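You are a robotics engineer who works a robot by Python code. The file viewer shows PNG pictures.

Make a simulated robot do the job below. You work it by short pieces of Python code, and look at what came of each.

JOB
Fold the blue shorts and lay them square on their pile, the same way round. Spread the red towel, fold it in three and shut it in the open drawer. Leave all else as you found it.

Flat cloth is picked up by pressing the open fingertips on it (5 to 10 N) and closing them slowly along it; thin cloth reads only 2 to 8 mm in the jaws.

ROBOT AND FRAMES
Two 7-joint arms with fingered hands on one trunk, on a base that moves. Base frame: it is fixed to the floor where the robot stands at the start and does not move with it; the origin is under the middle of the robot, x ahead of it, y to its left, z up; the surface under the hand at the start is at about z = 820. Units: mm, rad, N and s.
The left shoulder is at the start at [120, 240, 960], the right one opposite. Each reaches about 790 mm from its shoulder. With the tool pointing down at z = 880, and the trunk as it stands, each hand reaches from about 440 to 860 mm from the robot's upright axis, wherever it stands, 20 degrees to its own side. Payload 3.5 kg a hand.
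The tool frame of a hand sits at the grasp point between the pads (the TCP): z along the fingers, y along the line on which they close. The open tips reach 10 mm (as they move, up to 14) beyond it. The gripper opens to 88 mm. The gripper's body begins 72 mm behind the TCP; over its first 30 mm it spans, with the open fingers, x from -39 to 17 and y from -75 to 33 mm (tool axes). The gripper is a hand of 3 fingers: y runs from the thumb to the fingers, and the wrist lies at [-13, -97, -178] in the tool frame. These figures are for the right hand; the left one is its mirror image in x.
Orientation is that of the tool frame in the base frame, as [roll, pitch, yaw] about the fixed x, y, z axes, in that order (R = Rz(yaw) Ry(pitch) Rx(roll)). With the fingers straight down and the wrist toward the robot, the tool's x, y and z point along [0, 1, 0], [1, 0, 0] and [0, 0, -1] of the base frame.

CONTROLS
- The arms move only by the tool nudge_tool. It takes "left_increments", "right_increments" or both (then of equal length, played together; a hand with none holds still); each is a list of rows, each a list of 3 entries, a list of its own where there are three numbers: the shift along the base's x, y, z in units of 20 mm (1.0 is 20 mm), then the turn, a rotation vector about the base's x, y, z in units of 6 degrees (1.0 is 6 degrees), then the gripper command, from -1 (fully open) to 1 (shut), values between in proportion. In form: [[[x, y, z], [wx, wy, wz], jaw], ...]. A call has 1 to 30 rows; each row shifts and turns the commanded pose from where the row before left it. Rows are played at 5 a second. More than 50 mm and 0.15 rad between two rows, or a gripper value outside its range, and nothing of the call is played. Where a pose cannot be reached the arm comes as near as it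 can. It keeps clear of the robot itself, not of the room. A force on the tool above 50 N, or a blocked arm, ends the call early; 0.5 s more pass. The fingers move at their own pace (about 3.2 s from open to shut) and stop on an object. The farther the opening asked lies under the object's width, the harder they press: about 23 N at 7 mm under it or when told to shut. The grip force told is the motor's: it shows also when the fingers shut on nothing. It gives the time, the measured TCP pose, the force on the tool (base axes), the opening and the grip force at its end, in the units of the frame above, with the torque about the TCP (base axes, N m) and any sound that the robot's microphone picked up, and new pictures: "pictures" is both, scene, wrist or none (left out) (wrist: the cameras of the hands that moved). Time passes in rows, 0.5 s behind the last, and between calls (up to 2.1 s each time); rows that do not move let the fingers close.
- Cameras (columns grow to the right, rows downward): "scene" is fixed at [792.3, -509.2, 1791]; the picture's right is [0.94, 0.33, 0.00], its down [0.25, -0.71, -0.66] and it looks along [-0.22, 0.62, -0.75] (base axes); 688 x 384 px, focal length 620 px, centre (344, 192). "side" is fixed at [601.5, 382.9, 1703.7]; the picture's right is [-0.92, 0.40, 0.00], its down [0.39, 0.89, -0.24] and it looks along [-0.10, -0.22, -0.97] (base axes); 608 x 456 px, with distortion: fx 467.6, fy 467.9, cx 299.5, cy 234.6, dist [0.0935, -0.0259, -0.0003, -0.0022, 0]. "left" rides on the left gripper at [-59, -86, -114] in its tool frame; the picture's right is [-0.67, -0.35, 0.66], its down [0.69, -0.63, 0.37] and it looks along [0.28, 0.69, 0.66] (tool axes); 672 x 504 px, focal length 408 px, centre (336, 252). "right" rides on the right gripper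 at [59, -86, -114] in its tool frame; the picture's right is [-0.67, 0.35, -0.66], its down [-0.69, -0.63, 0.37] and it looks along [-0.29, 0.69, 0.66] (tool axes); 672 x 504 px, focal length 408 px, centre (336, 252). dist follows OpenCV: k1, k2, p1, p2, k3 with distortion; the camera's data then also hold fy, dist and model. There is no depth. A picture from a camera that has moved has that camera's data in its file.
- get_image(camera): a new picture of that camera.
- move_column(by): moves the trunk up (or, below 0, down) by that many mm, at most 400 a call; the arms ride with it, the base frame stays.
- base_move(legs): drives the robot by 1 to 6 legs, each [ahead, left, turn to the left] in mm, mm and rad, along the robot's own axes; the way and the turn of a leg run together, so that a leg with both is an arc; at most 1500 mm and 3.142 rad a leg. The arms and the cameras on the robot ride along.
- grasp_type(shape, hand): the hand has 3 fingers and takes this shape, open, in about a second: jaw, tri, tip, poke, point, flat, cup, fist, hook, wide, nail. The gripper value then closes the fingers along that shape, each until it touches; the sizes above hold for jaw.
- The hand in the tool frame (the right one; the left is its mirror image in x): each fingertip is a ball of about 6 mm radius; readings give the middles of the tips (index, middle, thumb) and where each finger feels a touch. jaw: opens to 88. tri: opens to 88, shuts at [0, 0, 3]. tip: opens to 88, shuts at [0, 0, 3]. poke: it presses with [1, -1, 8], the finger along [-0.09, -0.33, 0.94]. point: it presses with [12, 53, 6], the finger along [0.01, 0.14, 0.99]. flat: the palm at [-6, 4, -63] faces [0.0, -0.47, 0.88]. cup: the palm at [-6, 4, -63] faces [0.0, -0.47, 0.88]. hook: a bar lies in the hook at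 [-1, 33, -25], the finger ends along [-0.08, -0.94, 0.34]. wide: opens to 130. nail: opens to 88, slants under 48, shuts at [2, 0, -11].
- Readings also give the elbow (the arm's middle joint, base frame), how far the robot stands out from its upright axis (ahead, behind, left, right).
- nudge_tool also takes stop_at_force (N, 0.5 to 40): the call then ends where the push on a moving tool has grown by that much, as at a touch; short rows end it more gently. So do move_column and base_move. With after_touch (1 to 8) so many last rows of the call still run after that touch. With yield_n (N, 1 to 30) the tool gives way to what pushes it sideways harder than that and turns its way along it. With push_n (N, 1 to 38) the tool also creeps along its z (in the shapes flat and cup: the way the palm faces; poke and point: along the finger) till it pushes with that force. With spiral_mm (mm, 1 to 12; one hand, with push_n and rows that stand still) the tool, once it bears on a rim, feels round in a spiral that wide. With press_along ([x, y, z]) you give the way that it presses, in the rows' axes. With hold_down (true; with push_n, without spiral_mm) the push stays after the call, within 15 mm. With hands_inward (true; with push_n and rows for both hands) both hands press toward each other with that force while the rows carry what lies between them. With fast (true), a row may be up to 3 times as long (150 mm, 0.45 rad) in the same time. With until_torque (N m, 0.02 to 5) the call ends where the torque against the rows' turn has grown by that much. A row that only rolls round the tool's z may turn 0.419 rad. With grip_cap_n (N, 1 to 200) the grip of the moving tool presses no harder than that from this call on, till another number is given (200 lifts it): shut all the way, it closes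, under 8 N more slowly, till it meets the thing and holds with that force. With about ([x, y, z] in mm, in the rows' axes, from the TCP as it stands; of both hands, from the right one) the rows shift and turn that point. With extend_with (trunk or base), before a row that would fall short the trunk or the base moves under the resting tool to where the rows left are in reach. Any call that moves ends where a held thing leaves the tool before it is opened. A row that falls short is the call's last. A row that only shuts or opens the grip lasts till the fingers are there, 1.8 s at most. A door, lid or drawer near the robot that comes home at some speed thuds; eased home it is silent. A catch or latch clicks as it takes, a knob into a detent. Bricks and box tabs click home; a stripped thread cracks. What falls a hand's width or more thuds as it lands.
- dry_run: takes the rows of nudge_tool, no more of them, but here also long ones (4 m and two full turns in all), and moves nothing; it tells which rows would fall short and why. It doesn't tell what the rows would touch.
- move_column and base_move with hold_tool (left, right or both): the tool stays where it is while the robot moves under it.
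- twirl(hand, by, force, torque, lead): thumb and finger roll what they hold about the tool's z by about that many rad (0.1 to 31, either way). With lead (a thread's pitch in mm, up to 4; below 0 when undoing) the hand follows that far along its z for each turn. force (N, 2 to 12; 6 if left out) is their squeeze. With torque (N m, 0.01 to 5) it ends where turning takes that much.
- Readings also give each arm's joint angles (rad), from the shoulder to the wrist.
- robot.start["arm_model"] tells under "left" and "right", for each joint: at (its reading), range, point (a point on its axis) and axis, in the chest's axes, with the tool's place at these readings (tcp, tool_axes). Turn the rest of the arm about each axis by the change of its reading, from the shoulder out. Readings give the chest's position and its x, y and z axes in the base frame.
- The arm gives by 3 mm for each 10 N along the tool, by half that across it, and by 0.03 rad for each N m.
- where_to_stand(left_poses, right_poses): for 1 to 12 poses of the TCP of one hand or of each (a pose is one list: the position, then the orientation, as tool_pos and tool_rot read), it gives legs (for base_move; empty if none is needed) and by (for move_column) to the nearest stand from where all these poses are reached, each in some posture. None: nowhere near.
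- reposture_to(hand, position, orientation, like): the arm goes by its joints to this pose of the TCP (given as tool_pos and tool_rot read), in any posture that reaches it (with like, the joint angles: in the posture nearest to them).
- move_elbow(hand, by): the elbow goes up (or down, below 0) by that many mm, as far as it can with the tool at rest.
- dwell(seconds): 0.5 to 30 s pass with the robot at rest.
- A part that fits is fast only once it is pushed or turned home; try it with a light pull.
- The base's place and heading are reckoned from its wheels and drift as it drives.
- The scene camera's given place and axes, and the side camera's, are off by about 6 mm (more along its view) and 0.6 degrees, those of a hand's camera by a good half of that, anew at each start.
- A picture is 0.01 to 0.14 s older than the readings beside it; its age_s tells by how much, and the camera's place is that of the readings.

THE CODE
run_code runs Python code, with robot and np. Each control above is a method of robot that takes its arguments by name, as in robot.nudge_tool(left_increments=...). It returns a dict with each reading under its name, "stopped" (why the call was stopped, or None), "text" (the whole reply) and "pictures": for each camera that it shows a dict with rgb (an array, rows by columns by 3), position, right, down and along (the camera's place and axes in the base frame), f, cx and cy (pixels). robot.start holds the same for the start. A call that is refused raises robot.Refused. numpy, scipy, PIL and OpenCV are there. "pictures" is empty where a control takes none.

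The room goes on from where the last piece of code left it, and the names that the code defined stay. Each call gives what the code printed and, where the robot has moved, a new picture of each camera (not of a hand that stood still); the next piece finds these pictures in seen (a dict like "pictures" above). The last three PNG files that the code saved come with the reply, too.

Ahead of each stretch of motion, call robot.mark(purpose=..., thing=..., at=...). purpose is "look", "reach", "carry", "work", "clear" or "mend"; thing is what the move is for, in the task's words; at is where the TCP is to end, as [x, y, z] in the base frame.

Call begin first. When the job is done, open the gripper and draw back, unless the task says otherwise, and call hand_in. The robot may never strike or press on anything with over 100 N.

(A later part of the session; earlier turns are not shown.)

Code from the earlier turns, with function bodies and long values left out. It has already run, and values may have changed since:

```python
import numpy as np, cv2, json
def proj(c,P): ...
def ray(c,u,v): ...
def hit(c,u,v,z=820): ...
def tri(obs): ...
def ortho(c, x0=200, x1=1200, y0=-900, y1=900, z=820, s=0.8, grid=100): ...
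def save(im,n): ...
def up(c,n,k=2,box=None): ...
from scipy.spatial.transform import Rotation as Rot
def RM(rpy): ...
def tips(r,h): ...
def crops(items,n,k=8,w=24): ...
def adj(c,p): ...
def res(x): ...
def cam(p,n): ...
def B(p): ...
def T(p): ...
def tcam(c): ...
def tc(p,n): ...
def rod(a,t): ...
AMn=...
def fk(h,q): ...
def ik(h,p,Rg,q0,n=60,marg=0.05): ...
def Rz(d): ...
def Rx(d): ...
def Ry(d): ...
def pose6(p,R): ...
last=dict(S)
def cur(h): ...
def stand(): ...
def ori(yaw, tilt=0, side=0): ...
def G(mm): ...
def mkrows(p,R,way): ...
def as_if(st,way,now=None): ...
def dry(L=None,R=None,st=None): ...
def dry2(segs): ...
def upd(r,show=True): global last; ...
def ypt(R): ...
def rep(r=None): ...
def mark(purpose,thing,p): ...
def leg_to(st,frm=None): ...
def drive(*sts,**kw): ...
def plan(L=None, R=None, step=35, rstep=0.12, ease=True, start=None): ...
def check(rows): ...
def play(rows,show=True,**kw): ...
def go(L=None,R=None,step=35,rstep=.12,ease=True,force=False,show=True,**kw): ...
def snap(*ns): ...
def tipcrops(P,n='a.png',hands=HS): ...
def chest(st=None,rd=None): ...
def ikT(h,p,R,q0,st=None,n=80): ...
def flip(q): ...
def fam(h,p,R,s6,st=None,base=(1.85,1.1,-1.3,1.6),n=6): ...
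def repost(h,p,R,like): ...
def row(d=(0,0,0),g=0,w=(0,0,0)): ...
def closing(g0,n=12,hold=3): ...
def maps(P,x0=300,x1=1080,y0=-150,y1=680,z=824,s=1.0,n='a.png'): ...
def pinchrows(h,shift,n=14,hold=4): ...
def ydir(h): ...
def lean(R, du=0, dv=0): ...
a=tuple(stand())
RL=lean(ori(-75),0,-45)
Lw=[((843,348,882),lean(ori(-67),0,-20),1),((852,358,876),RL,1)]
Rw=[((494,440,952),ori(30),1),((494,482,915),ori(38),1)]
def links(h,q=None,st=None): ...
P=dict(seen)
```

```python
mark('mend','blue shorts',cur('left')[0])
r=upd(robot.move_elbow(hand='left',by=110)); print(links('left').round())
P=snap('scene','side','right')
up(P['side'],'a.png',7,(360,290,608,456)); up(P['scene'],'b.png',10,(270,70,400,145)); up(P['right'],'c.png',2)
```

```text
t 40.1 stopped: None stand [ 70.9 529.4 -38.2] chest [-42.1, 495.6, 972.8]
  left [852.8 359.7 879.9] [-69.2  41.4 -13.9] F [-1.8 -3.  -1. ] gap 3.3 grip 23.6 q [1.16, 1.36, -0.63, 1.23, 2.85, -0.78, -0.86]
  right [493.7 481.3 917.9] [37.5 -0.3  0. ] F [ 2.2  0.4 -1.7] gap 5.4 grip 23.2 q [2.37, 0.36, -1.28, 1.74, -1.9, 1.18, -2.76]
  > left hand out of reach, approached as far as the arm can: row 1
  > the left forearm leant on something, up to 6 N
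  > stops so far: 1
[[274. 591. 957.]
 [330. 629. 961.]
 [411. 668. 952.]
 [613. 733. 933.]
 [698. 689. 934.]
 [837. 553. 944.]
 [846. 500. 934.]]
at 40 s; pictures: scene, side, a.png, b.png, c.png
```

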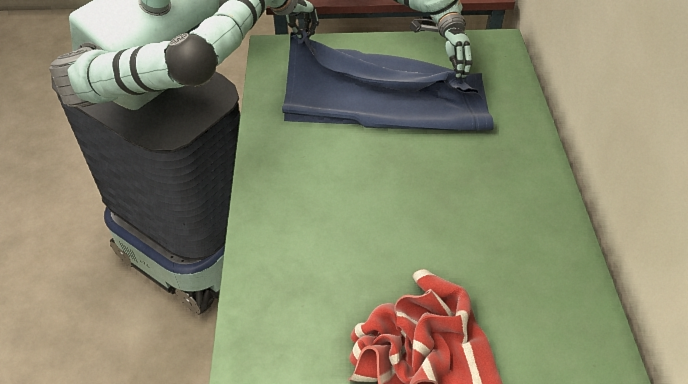

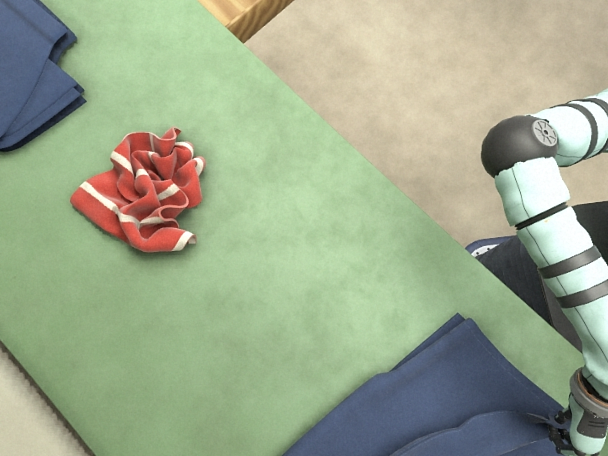

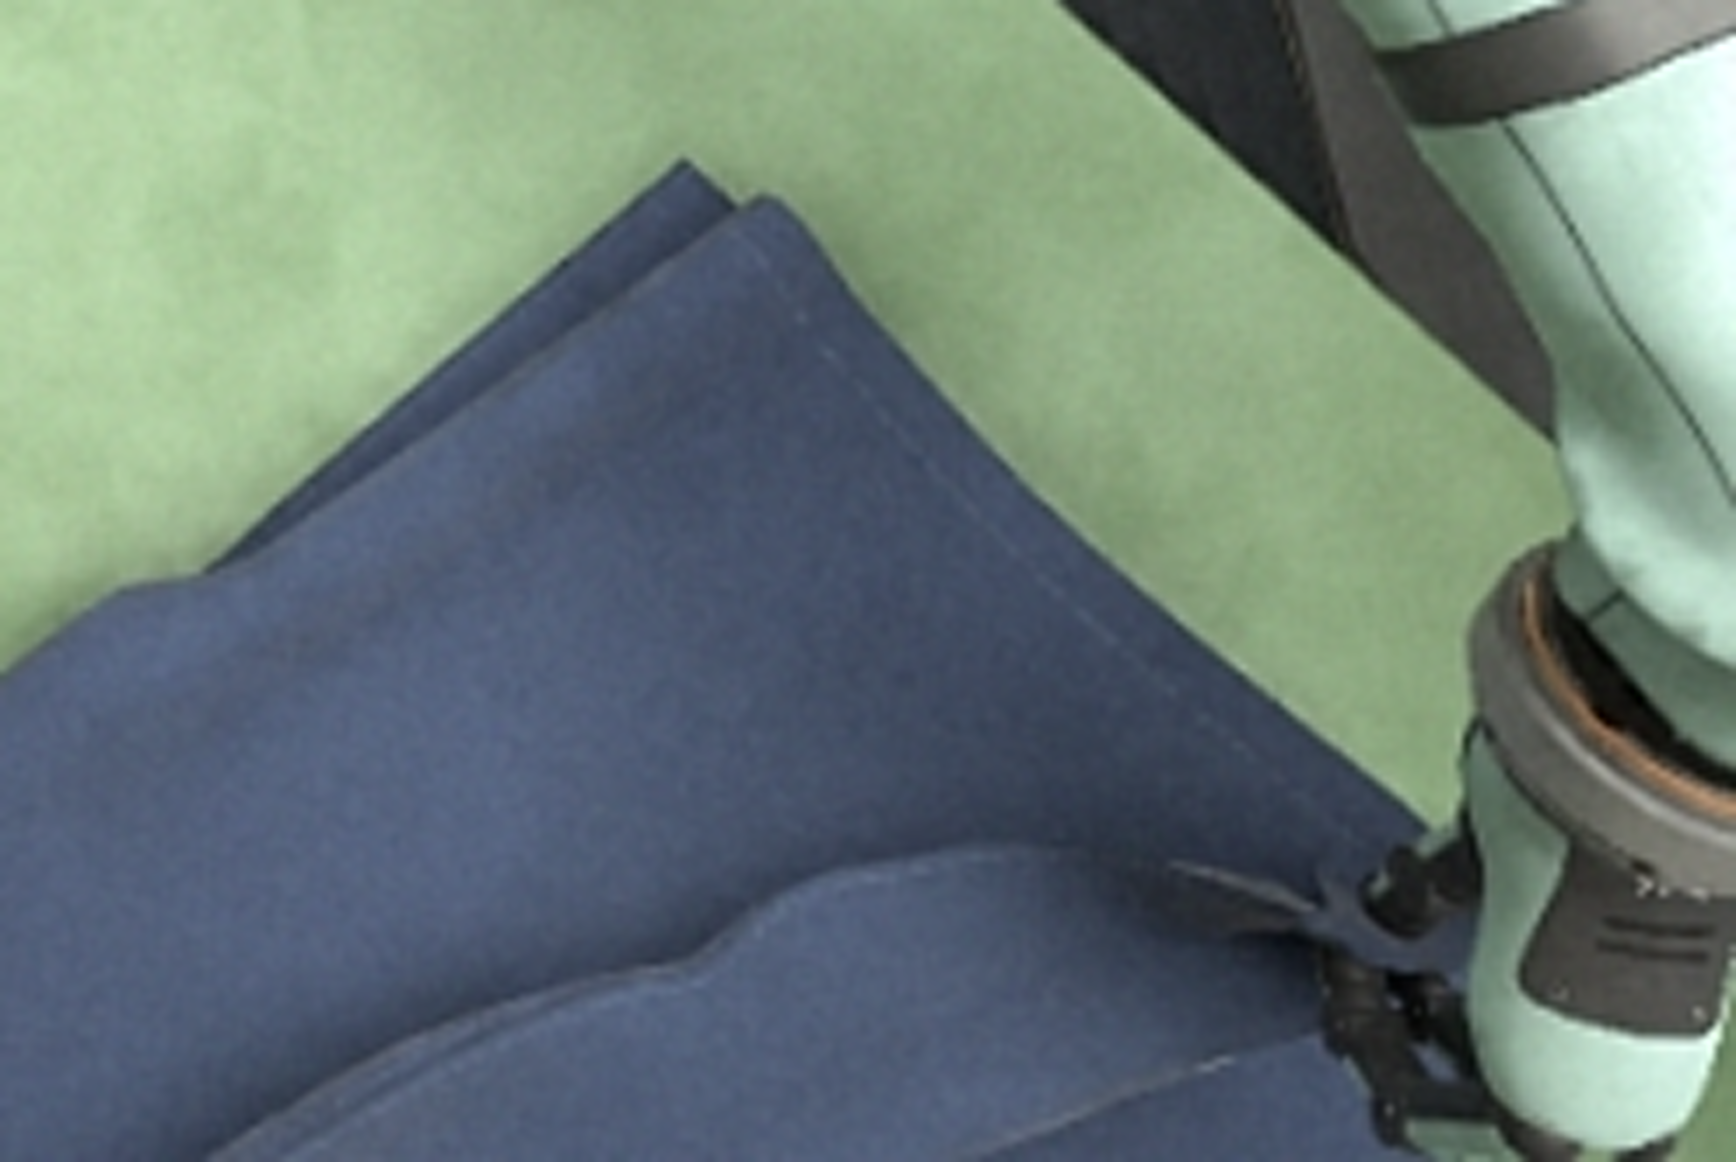

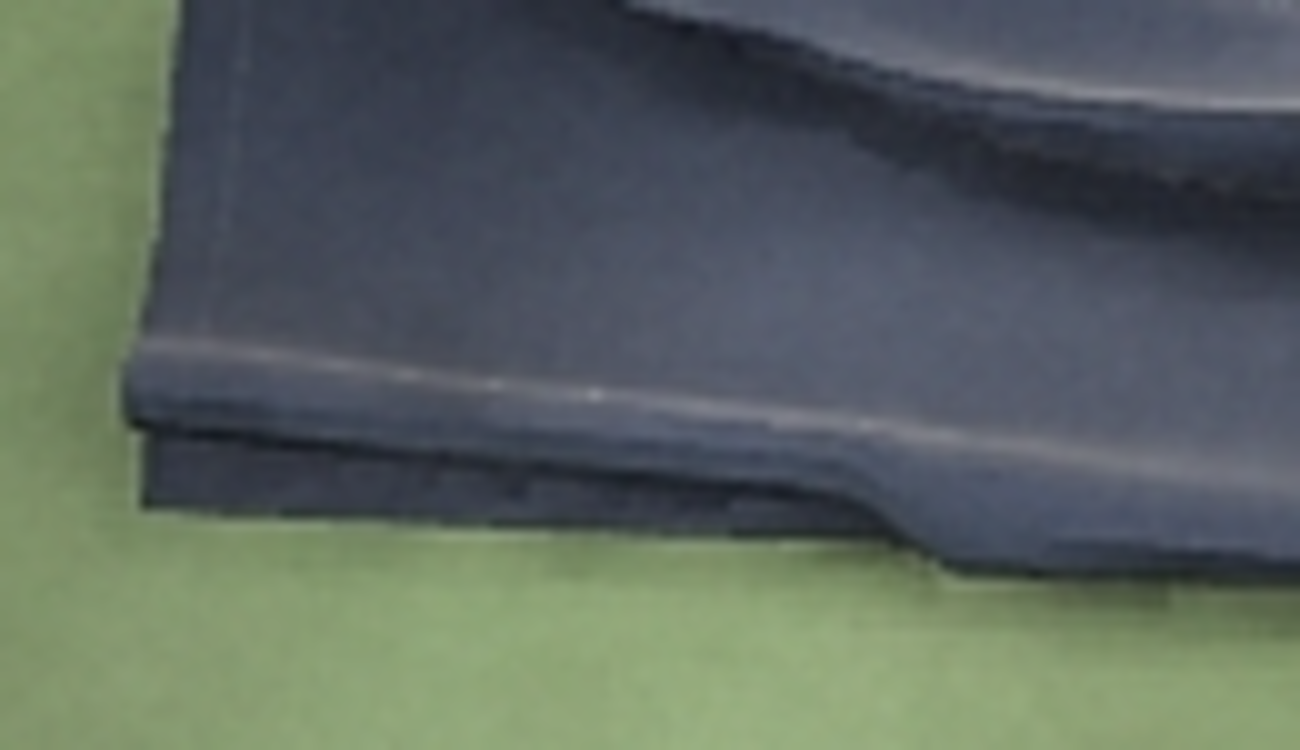

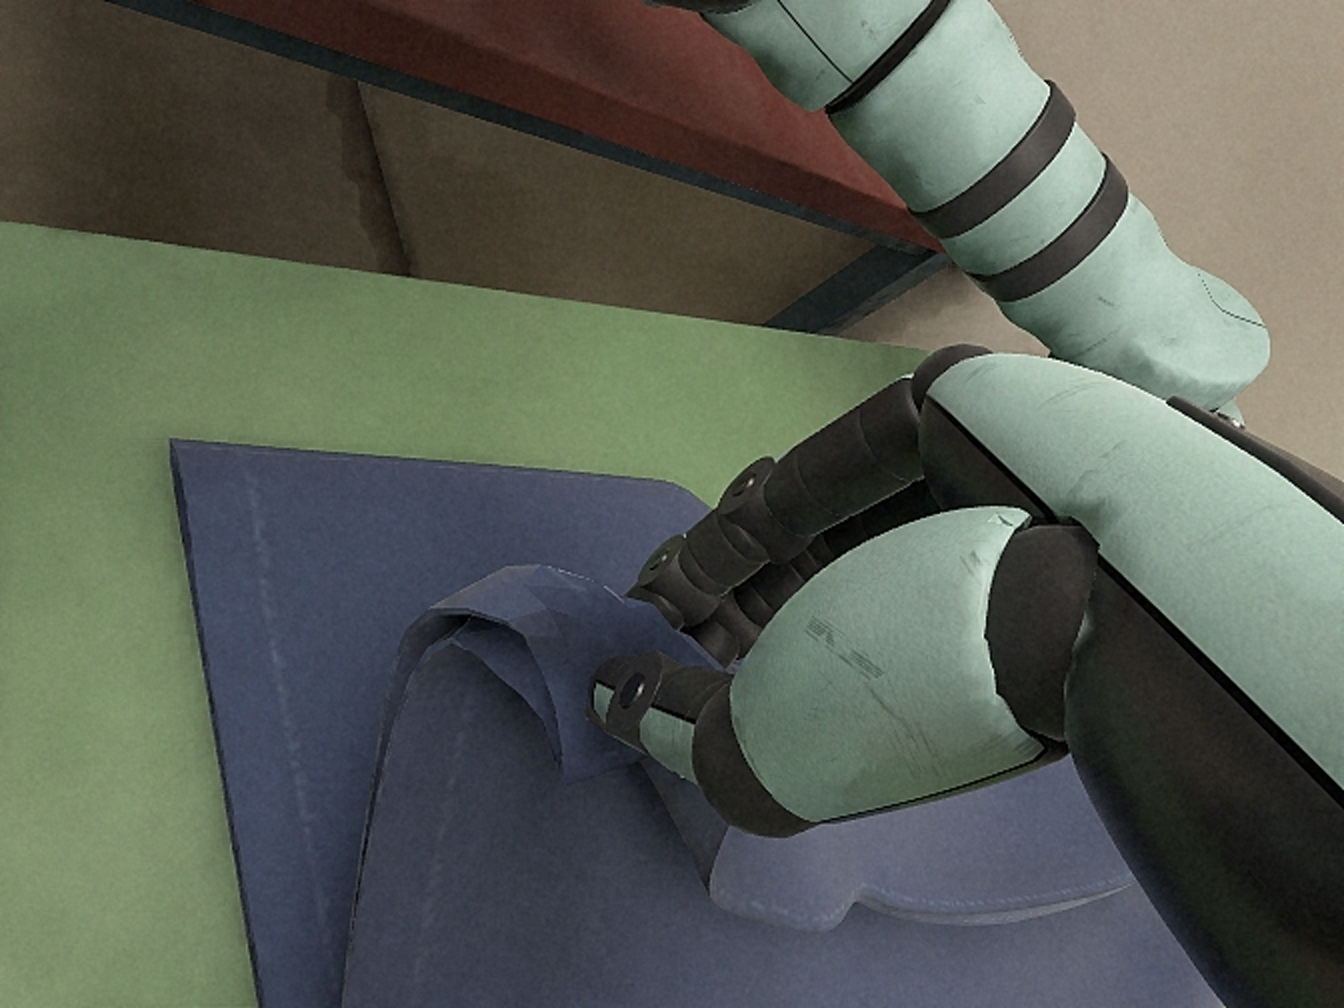

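```python
def swivel(h,p,R,q0,st=None):
    # walk the self-motion; list (elbow z, min joint margin, q)
    cp,ca=chest(st); q,e,_=ikT(h,p,R,q0,st); out=[]
    if e>1: return out
    rg=AMn[h]['rg']
    for sg in (1,-1):
        qq=q.copy();prev=None
        for i in range(25):
            x,Rr,Ps,As=fk(h,qq); J=np.vstack([np.cross(As,x-Ps).T,200*As.T]); n=np.linalg.svd(J)[2][-1]
            if prev is None: n=n*sg*np.sign(n[0])
            elif n@prev<0: n=-n
            prev=n; qq=qq+.12*n
            for _ in range(2):
                x,Rr,Ps,As=fk(h,qq); J=np.vstack([np.cross(As,x-Ps).T,200*As.T])
                qq=qq+np.linalg.pinv(J)@np.r_[ca.T@(p-cp)-x,200*Rot.from_matrix(ca.T@R@Rr.T).as_rotvec()]
            m=np.minimum(qq-rg[:,0],rg[:,1]-qq).min()
            if m<0: break
            out.append(((cp+ca@Ps[3]).round(),round(m,2),qq.round(2)))
    return sorted(out,key=lambda a:a[0][2])
for yaw,tl in [(-65,30),(-58,25),(-50,25),(-50,15),(-55,10)]:
    o=swivel('left',np.array([853,372,850.]),lean(ori(yaw),0,-tl),last['left_joint angles'])
    print(yaw,tl,[(int(a[0][2]),float(a[1])) for a in o[::4]],o[-1][0])
```

```text
-65 30 [(803, 0.98), (806, 0.89), (815, 0.78), (845, 1.0), (886, 0.81), (926, 0.59), (960, 0.36), (994, 0.07)] [613. 733. 999.]
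-58 25 [(805, 0.96), (809, 0.85), (830, 1.16), (870, 1.08), (915, 0.91), (955, 0.73), (987, 0.55), (1018, 0.3), (1040, 0.07)] [ 610.  719. 1044.]
-50 25 [(799, 0.94), (812, 1.1), (847, 1.1), (894, 1.1), (941, 0.99), (978, 0.85), (1007, 0.7), (1036, 0.46), (1056, 0.21)] [ 606.  714. 1065.]
-50 15 [(817, 0.81), (827, 1.04), (859, 1.14), (904, 1.13), (949, 1.06), (987, 0.94), (1018, 0.83), (1052, 0.65), (1077, 0.44), (1097, 0.16)] [ 600.  674. 1106.]
-55 10 [(831, 0.78), (834, 0.88), (859, 1.14), (898, 1.17), (941, 1.04), (981, 0.91), (1014, 0.79), (1049, 0.61), (1075, 0.41), (1098, 0.15)] [ 603.  667. 1103.]
at 40 s; pictures: none, as the robot has not moved
```

```python
mark('work','blue shorts',(853,372,848))
Lw=[((853,364,878),lean(ori(-58),0,-18),1),((853,374,852),lean(ori(-52),0,-8),1)]
Rw=[((494,488,892),ori(39),1),((495,500,852),ori(40),1)]
r=go(Lw,Rw,step=14,rstep=.12,ease=False); print(links('left')[3].round())
P=dict(seen)
```

```text
t 42.4 stopped: None stand [ 70.9 529.4 -38.2] chest [-43.2, 495.9, 974.1]
  left [852.7 374.6 852. ] [-52.    6.4  -4.8] F [-2.7 -2.5 -2.6] gap 2.9 grip 22.8 q [1.7, 1.44, -1.24, 1.36, 1.98, -0.94, 0.34]
  right [494.2 500.4 852.5] [40.   0.2 -0.2] F [ 2.3  0.5 -0.3] gap 5.4 grip 23.7 q [2.28, 0.27, -1.37, 1.76, -2.04, 1.07, -2.65]
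  > left joints allow a turn about the tool's z of: [1.047, -2.269]
  > right joints allow a turn about the tool's z of: [0.349, -0.175]
  > stops so far: 1
[ 620.  706. 1013.]
at 42 s; pictures: scene, right, left, side
```

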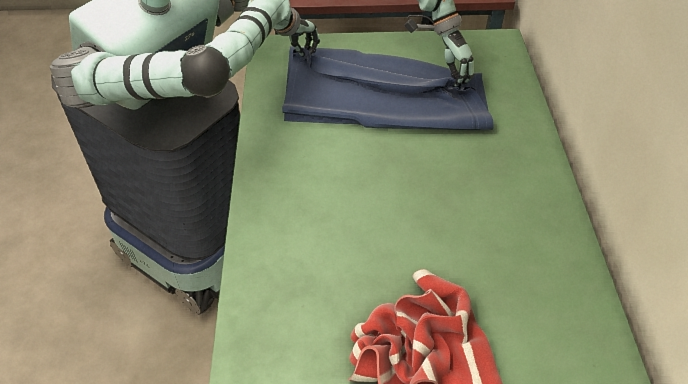

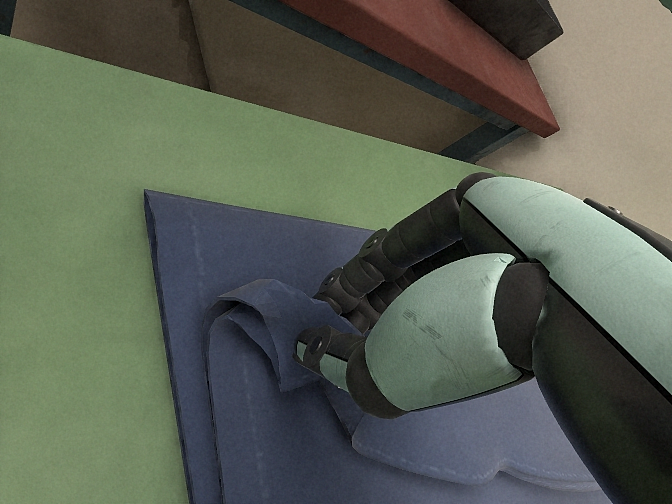

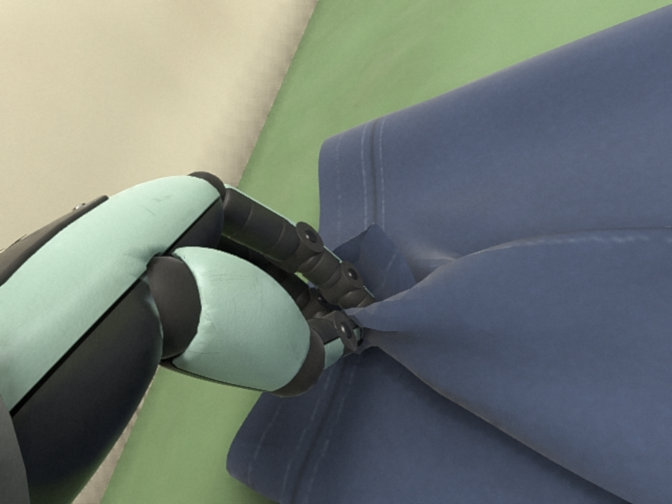

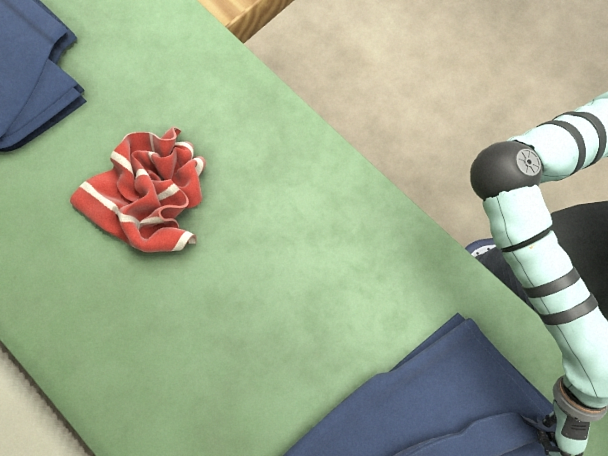

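```python
maps(P,y0=100,y1=680,s=1.3,x0=350,x1=1000); up(P['scene'],'b.png',5,(260,0,520,150))
for uv in [(145,189),(192,503),(220,503),(207,330)]: print(uv,hit(tc(P,'right'),*uv,828).round())
```

```text
(145, 189) [481. 585. 828.]
(192, 503) [467. 428. 828.]
(220, 503) [480. 422. 828.]
(207, 330) [495. 502. 828.]
at 42 s; pictures: a.png, b.png
```

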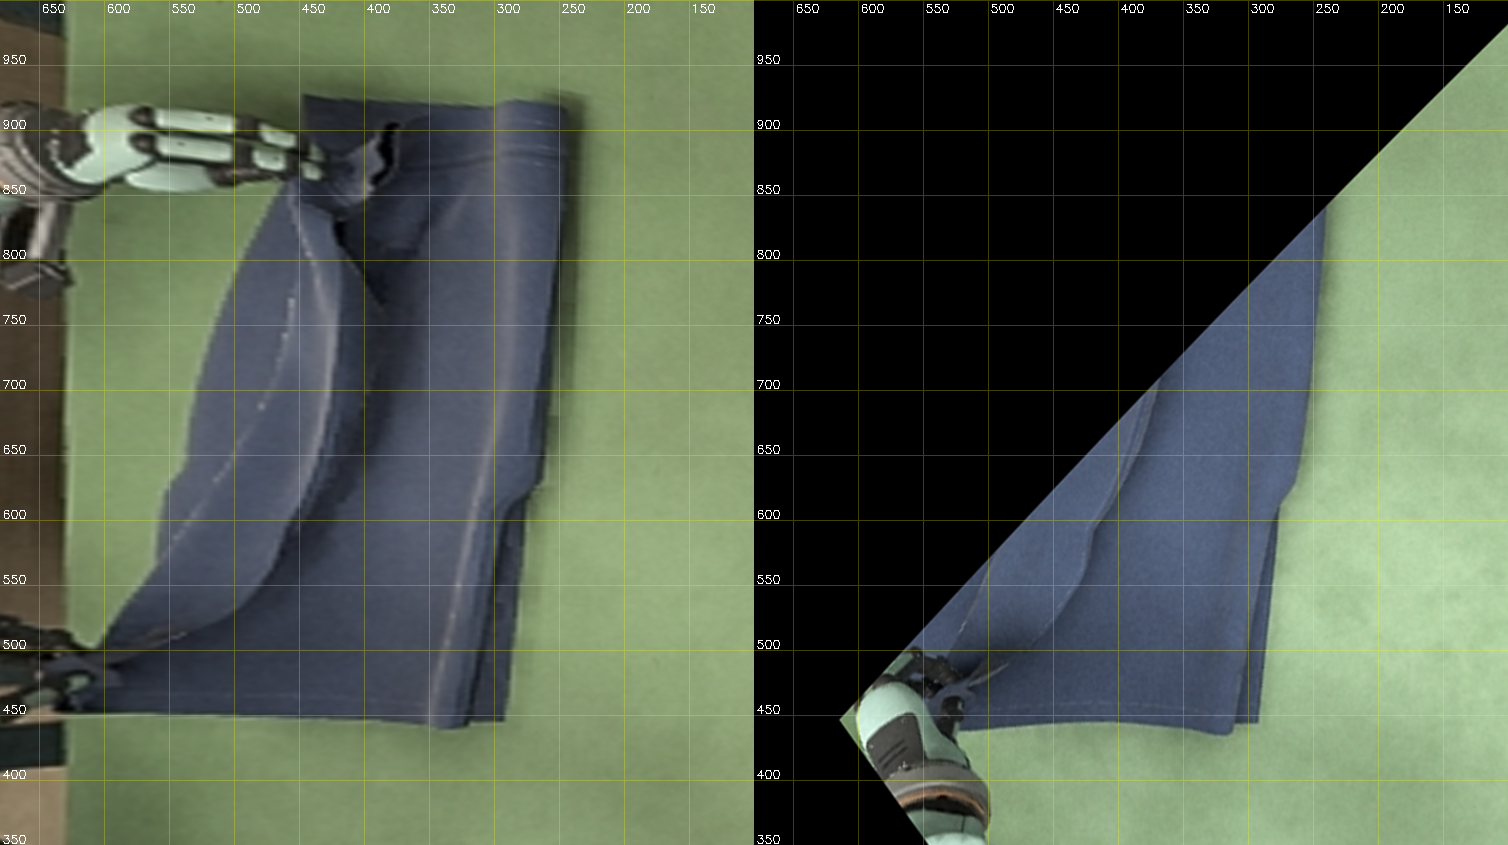

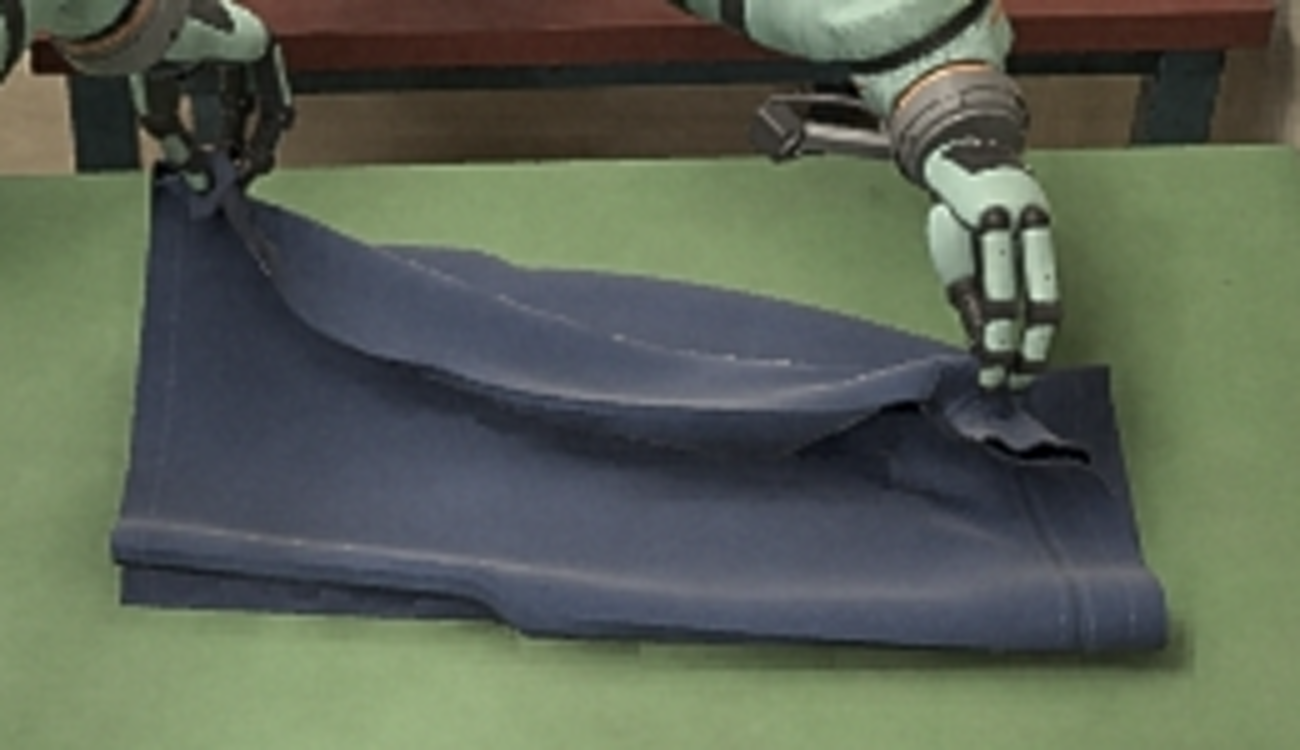

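```python
P=dict(seen); maps(P,y0=100,y1=680,s=1.3,x0=350,x1=1000); up(P['scene'],'b.png',5,(260,0,520,150))
for uv in [(145,189),(192,503),(220,503),(207,330)]: print(uv,hit(tc(P,'right'),*uv,828).round())
```

```text
(145, 189) [450. 567. 828.]
(192, 503) [445. 461. 828.]
(220, 503) [453. 457. 828.]
(207, 330) [462. 511. 828.]
at 42 s; pictures: a.png, b.png
```

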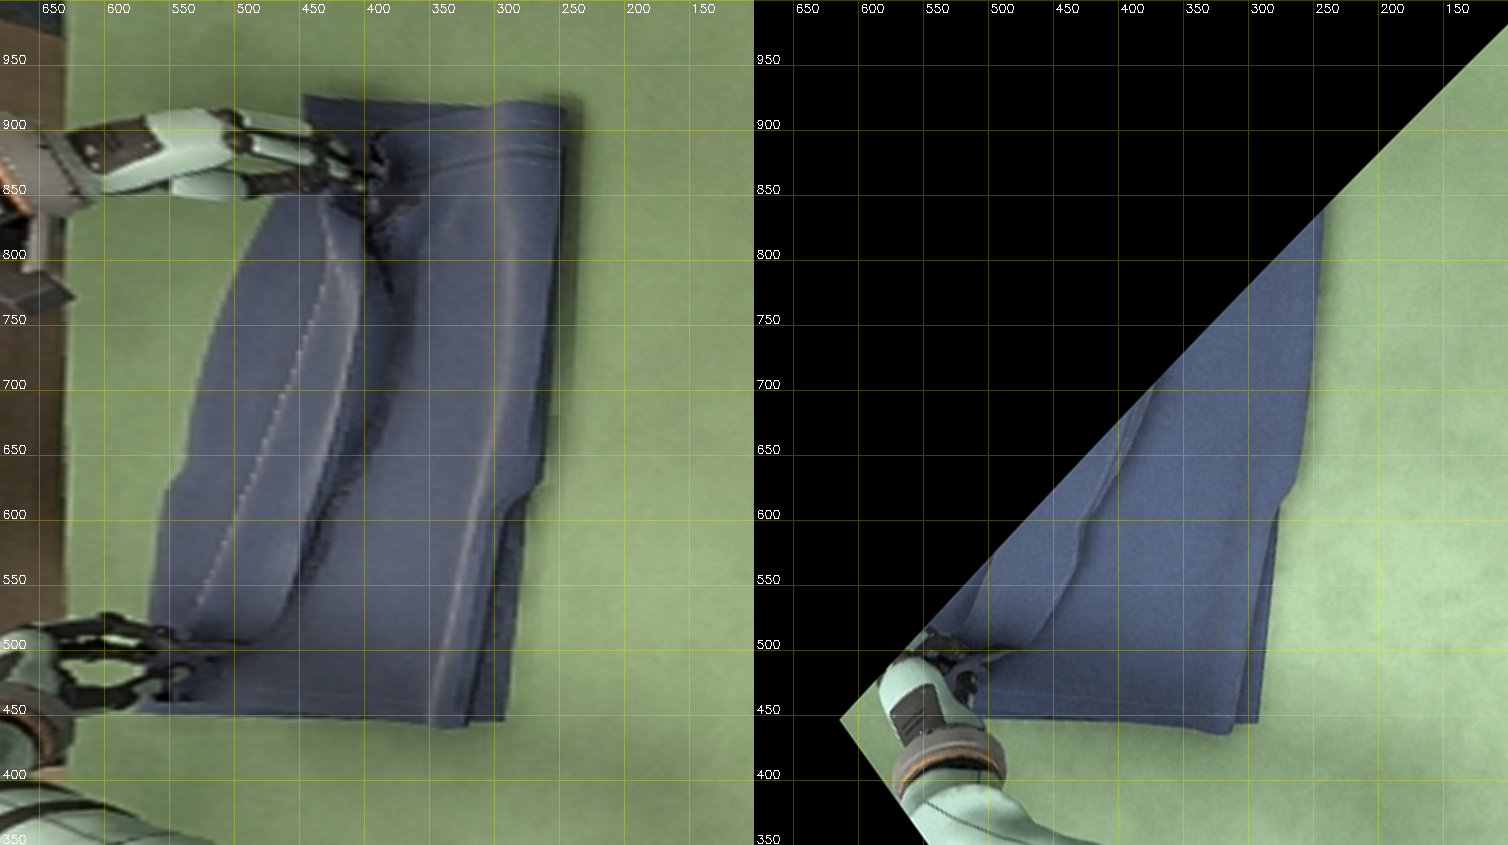

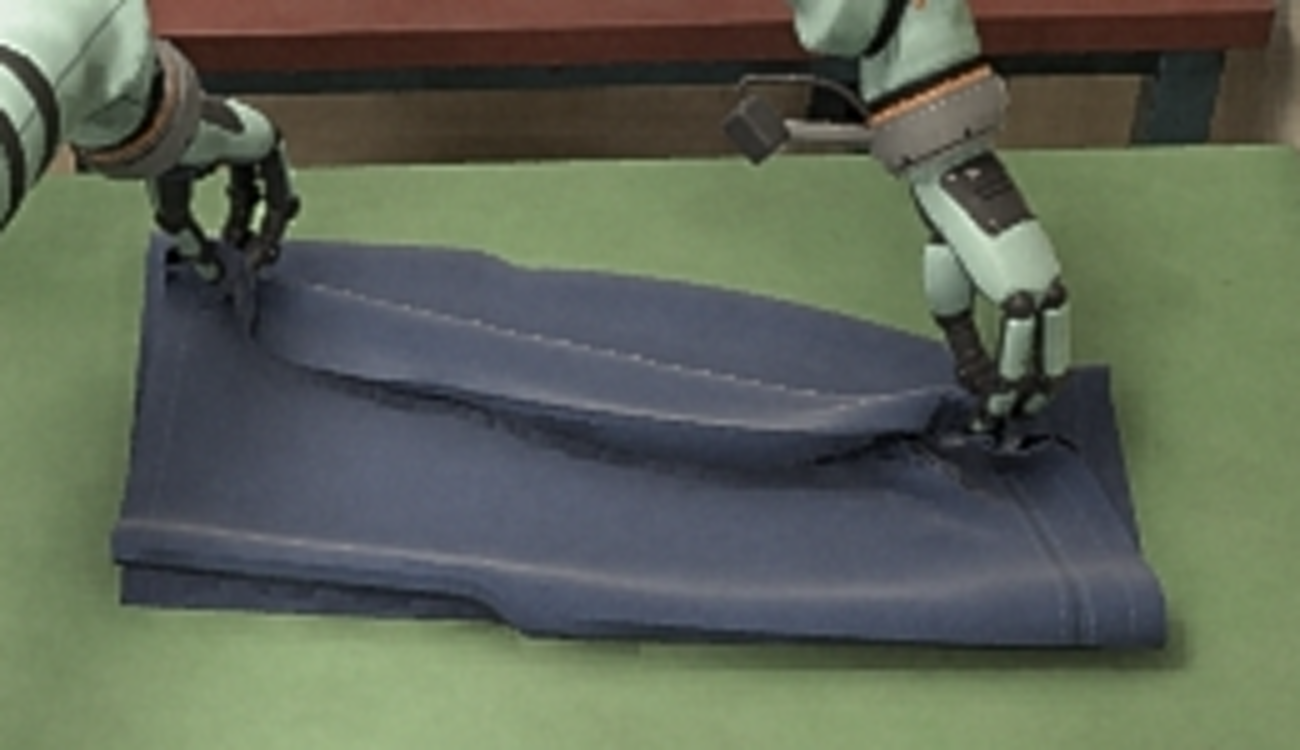

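```python
mark('clear','blue shorts',(850,385,905))
pl,Rl=cur('left');pr,Rr=cur('right')
rows={'left':[row((0,1.5,.5),G(x)) for x in (6,12,18,24,30,36)]+[row((-1,1,9),G(40))]*6,
      'right':[row((-1,0.5,.5),G(x)) for x in (6,12,18,24,30,36)]+[row((0,-2,9),G(40))]*6}
print(check(rows)); r=play(rows)
```

```text
(True, 'every row is in reach')
t 45.3 stopped: None stand [ 70.9 529.4 -38.2] chest [-43.1, 495.9, 974.1]
  left [847.1 389.5 908.6] [-52.    6.4  -4.9] F [ 0.4 -0.9 -2.4] gap 37.4 grip 0.1 q [1.78, 1.5, -1.2, 1.37, 2.06, -1.1, 0.38]
  right [487.9 491.4 909.4] [39.8  0.1  0. ] F [ 1.7 -1.3 -0.6] gap 39.8 grip 0.0 q [2.36, 0.34, -1.29, 1.75, -1.91, 1.14, -2.75]
  > left joints allow a turn about the tool's z of: [1.047, -2.269]
  > right joints allow a turn about the tool's z of: [0.873, -0.175]
  > stops so far: 1
at 45 s; pictures: scene, right, left, side
```

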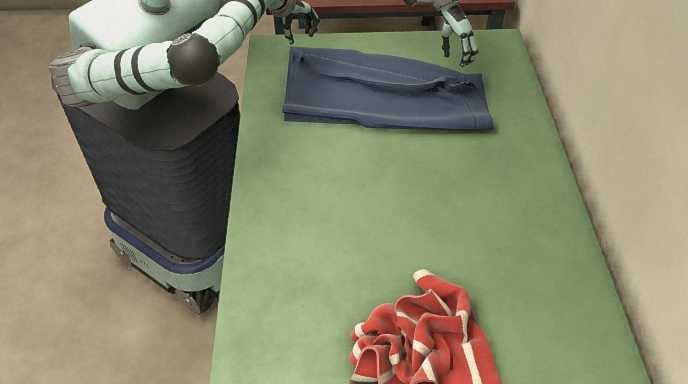

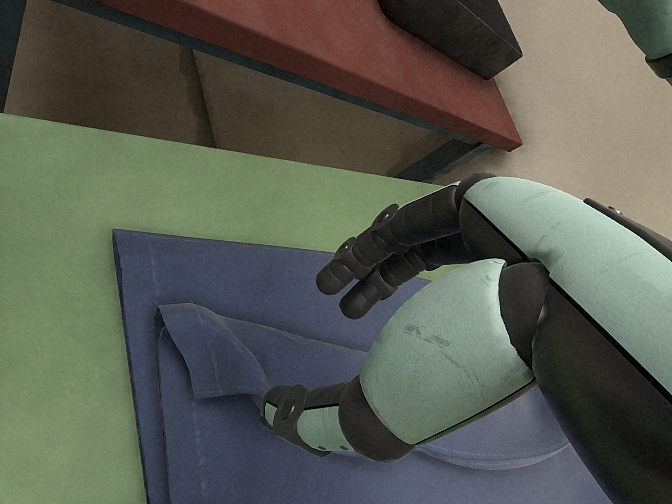

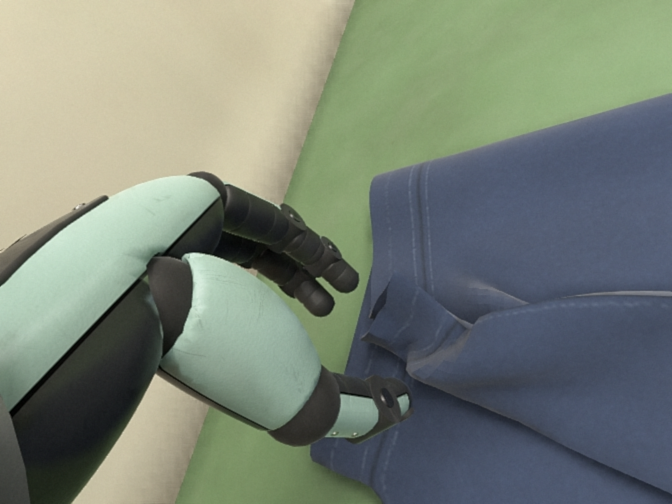

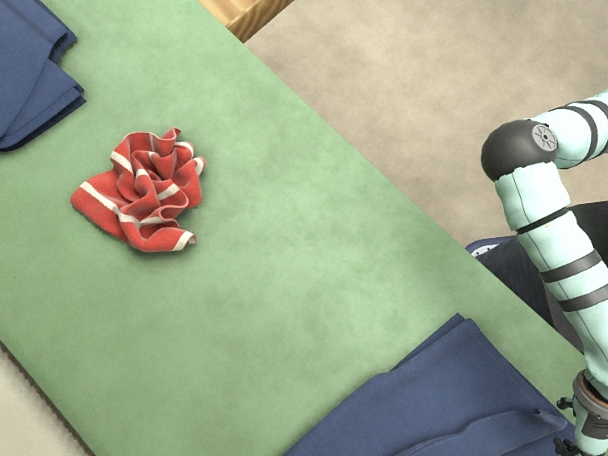

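```python
P=dict(seen)
save(np.hstack([ortho(tc(P,c),400,960,220,640,838,1.25,50) for c in ('scene','left','right')]),'a.png'); up(P['scene'],'b.png',6,(270,30,510,140)); up(P['left'],'c.png',4,(300,200,672,504))
```

```text
at 45 s; pictures: a.png, b.png, c.png
```

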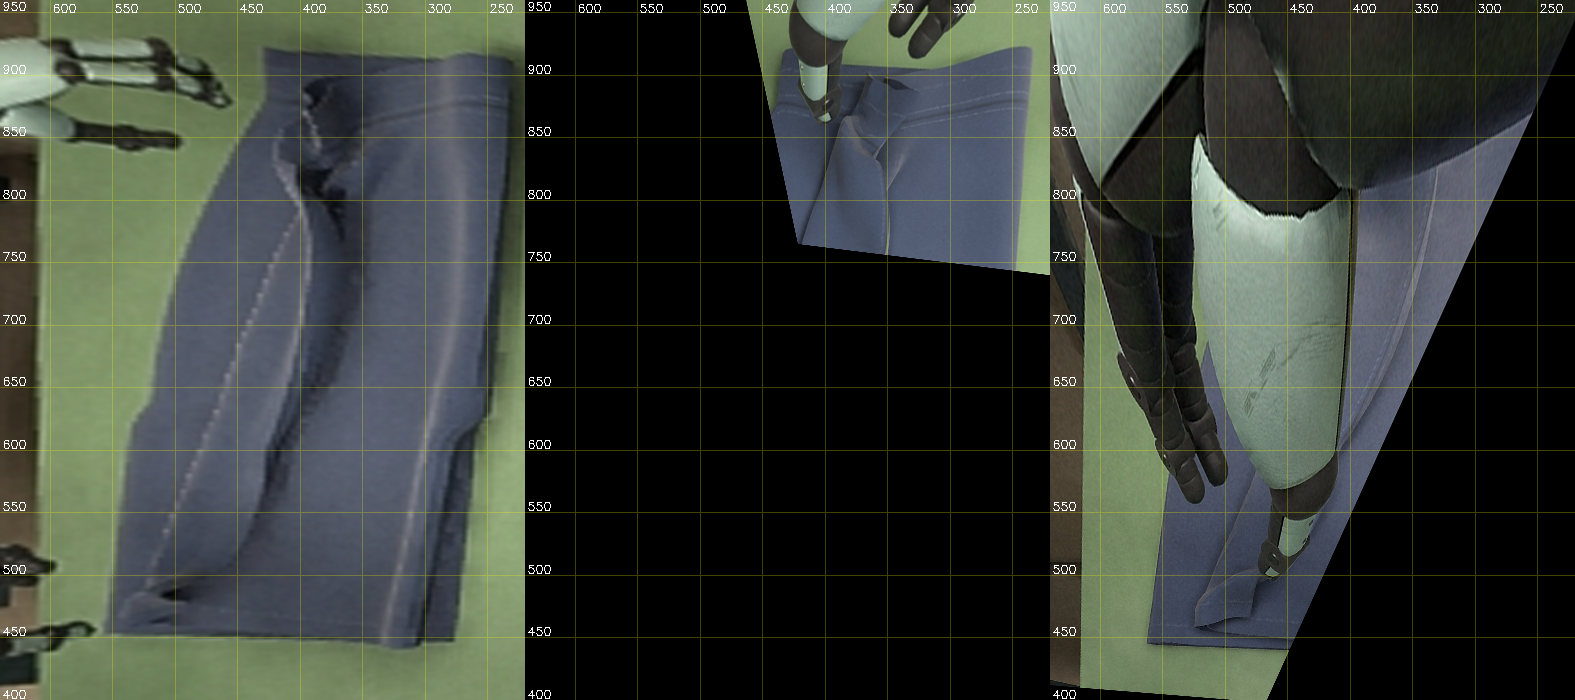

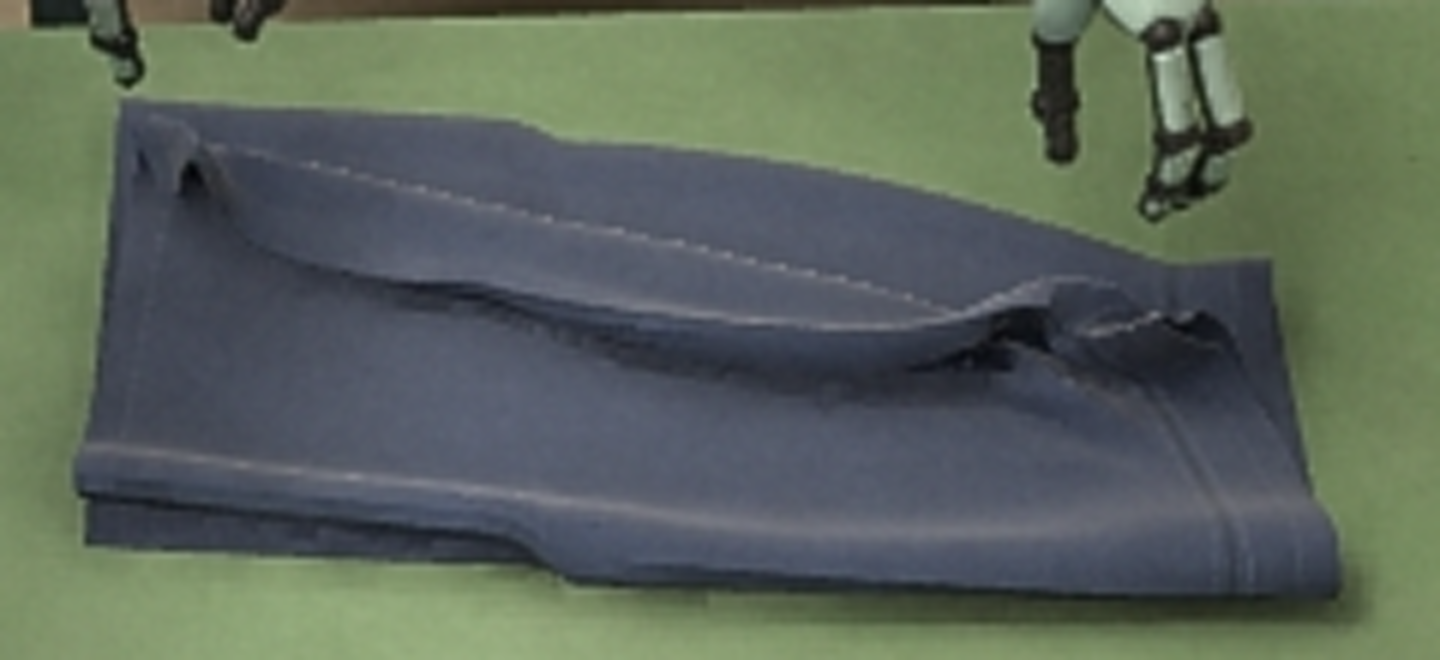

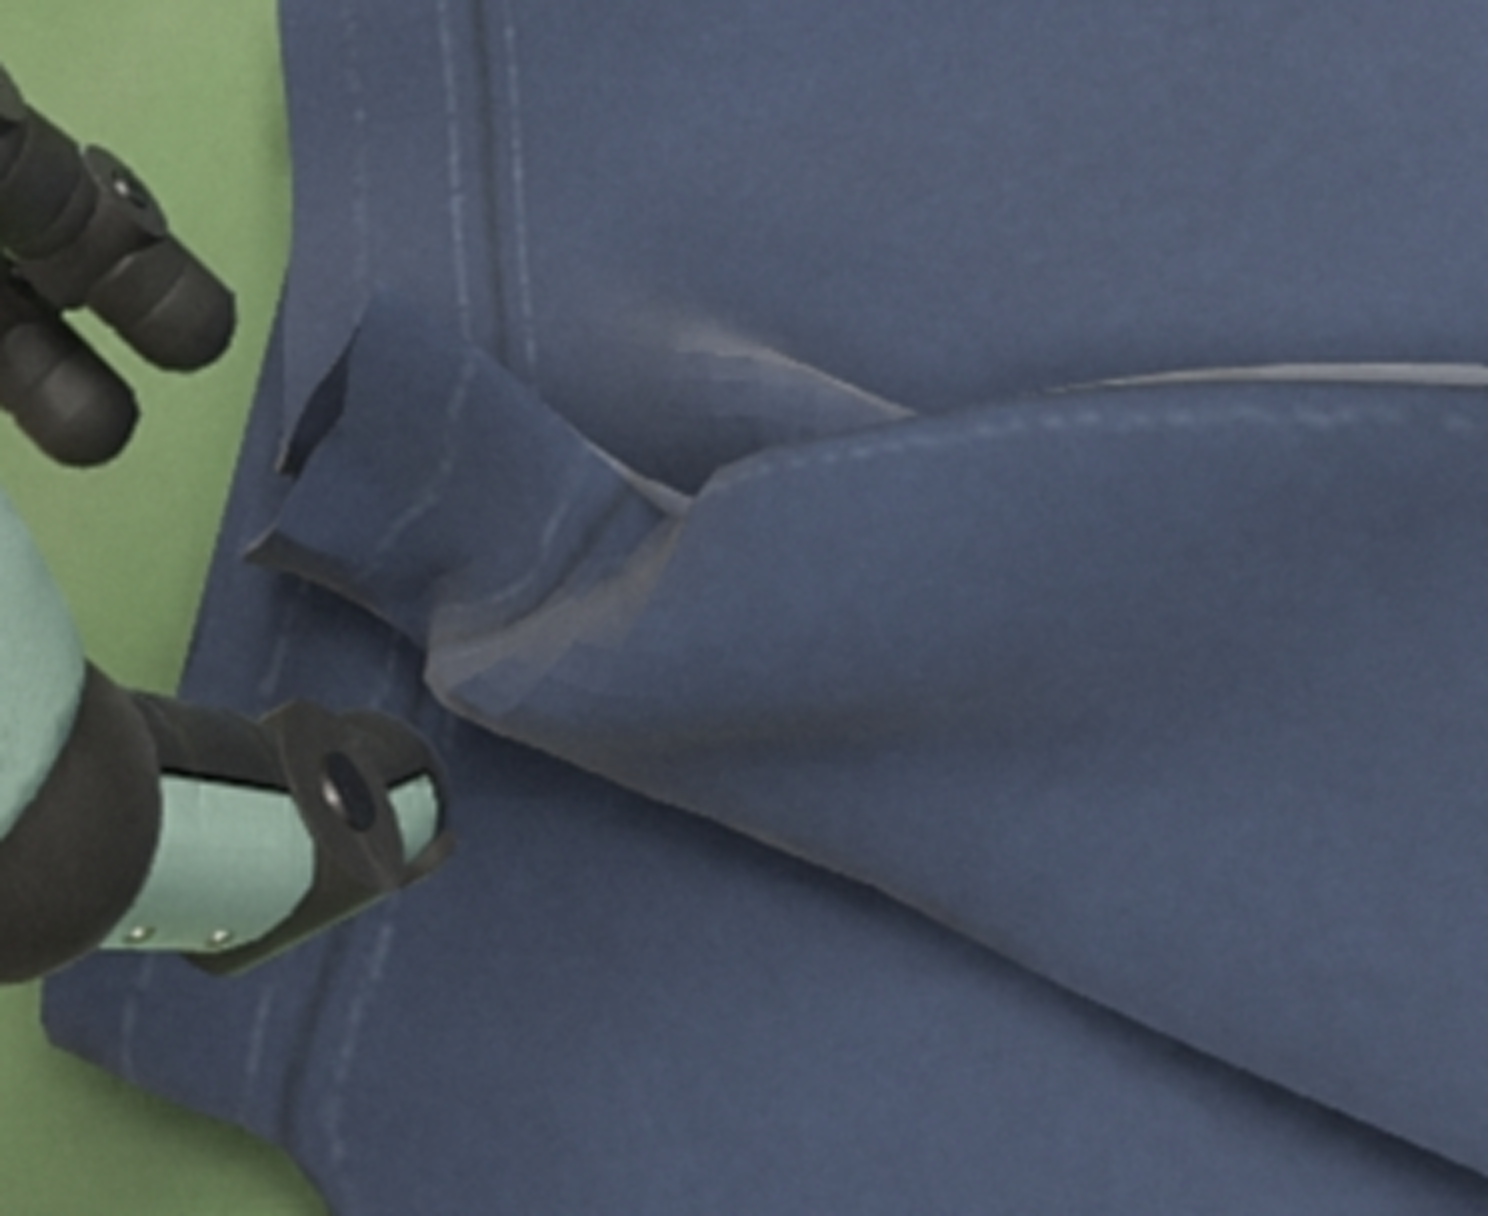

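```python
mark('mend','blue shorts',(790,520,845))
Ry19=ori(-19)
r=go(L=[((770,345,900),ori(-30),G(70)),((726,330,872),Ry19,-1),((725,332,847),Ry19,-1)],R=[((480,350,940),ori(28),G(50)),((475,270,955),ori(20),G(56)),((472,230,960),ori(15),G(60))])
r=go(L=[((732,352,844),Ry19,-1),((765,445,844),Ry19,-1)],step=12,ease=False)
```

```text
t 47.9 stopped: None stand [ 70.9 529.4 -38.2] chest [-43.0, 495.1, 973.6]
  left [724.2 330.8 847.6] [-18.9  -0.3   0. ] F [ 0.  -1.6 -1.6] gap 85.7 grip 0.0 q [2.01, 1.33, -1.5, 1.87, 1.63, -1.57, 1.87]
  right [472.4 228.9 959.8] [15.1  0.1 -0.1] F [ 1.   0.1 -1.7] gap 58.9 grip 0.0 q [2.27, 1.03, -1.3, 1.96, -1.81, 1.28, -2.89]
  > left joints allow a turn about the tool's z of: [2.269, -1.396]
  > right joints allow a turn about the tool's z of: [5.934, 0.0]
  > stops so far: 1
t 50.5 stopped: None stand [ 70.9 529.4 -38.2] chest [-43.2, 495.4, 973.7]
  left [764.9 445.8 844.5] [-18.9   0.1   0.1] F [-1.4 -3.3 -2.5] gap 85.6 grip 0.1 q [1.89, 1.69, -1.45, 1.98, 1.58, -1.37, 1.58]
  right [472.5 229.3 959.8] [15.1  0.1 -0.1] F [ 1.7 -0.  -1.7] gap 58.9 grip 0.1 q [2.27, 1.03, -1.3, 1.96, -1.81, 1.27, -2.89]
  > left joints allow a turn about the tool's z of: [2.094, -1.571]
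  > stops so far: 1
at 51 s; pictures: scene, right, left, side
```

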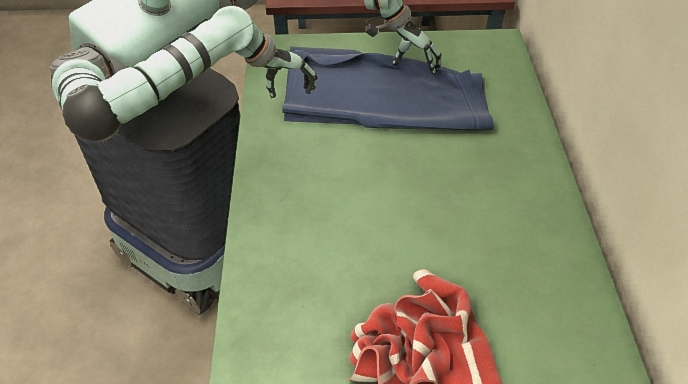

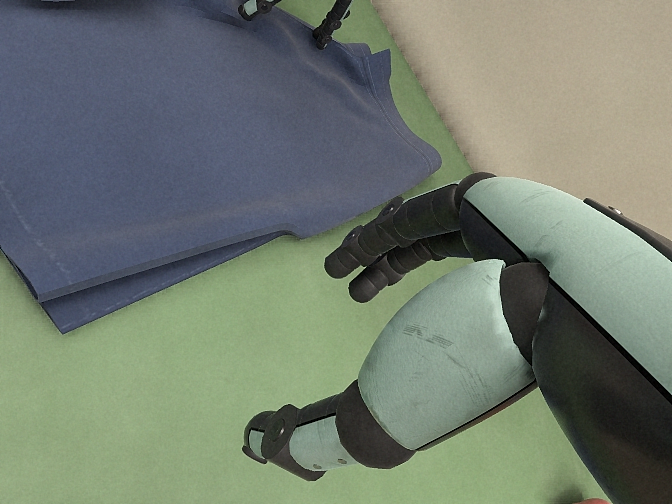

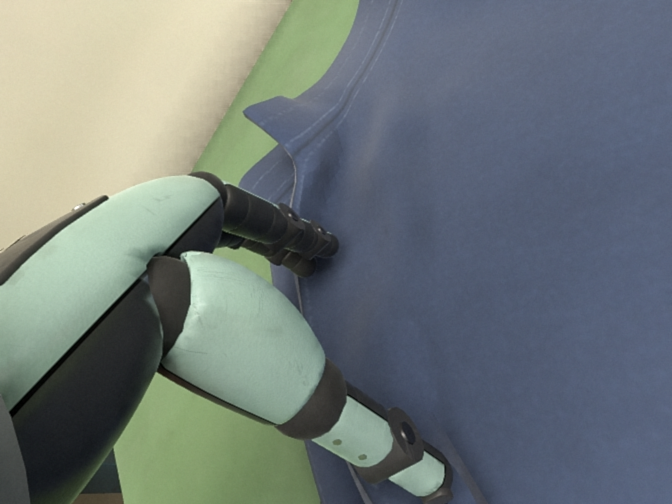

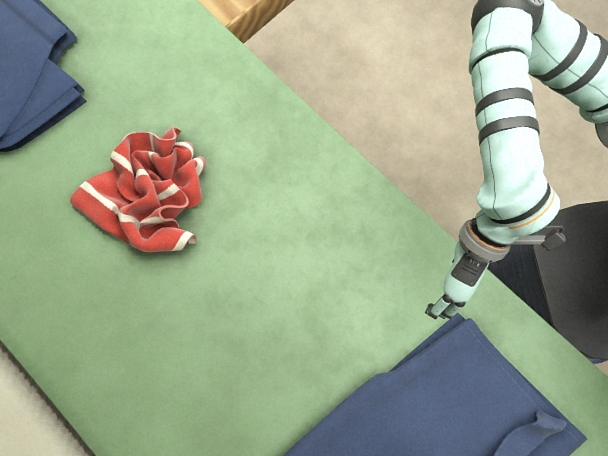

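```python
P=dict(seen)
save(np.hstack([ortho(tc(P,c),400,960,220,640,834,1.25,50) for c in ('scene','left','side')]),'a.png'); up(P['scene'],'b.png',6,(270,30,510,140))
print(tri([(tc(P,'left'),244,112),(tc(P,'scene'),469,70.5),(tc(P,'right'),369,44)]))
```

```text
(array([878.28727545, 396.96104582, 869.97202264]), [np.float64(8.912241729502846), np.float64(3.8480750539418183), np.float64(10.73688618818558)])
at 51 s; pictures: a.png, b.png
```

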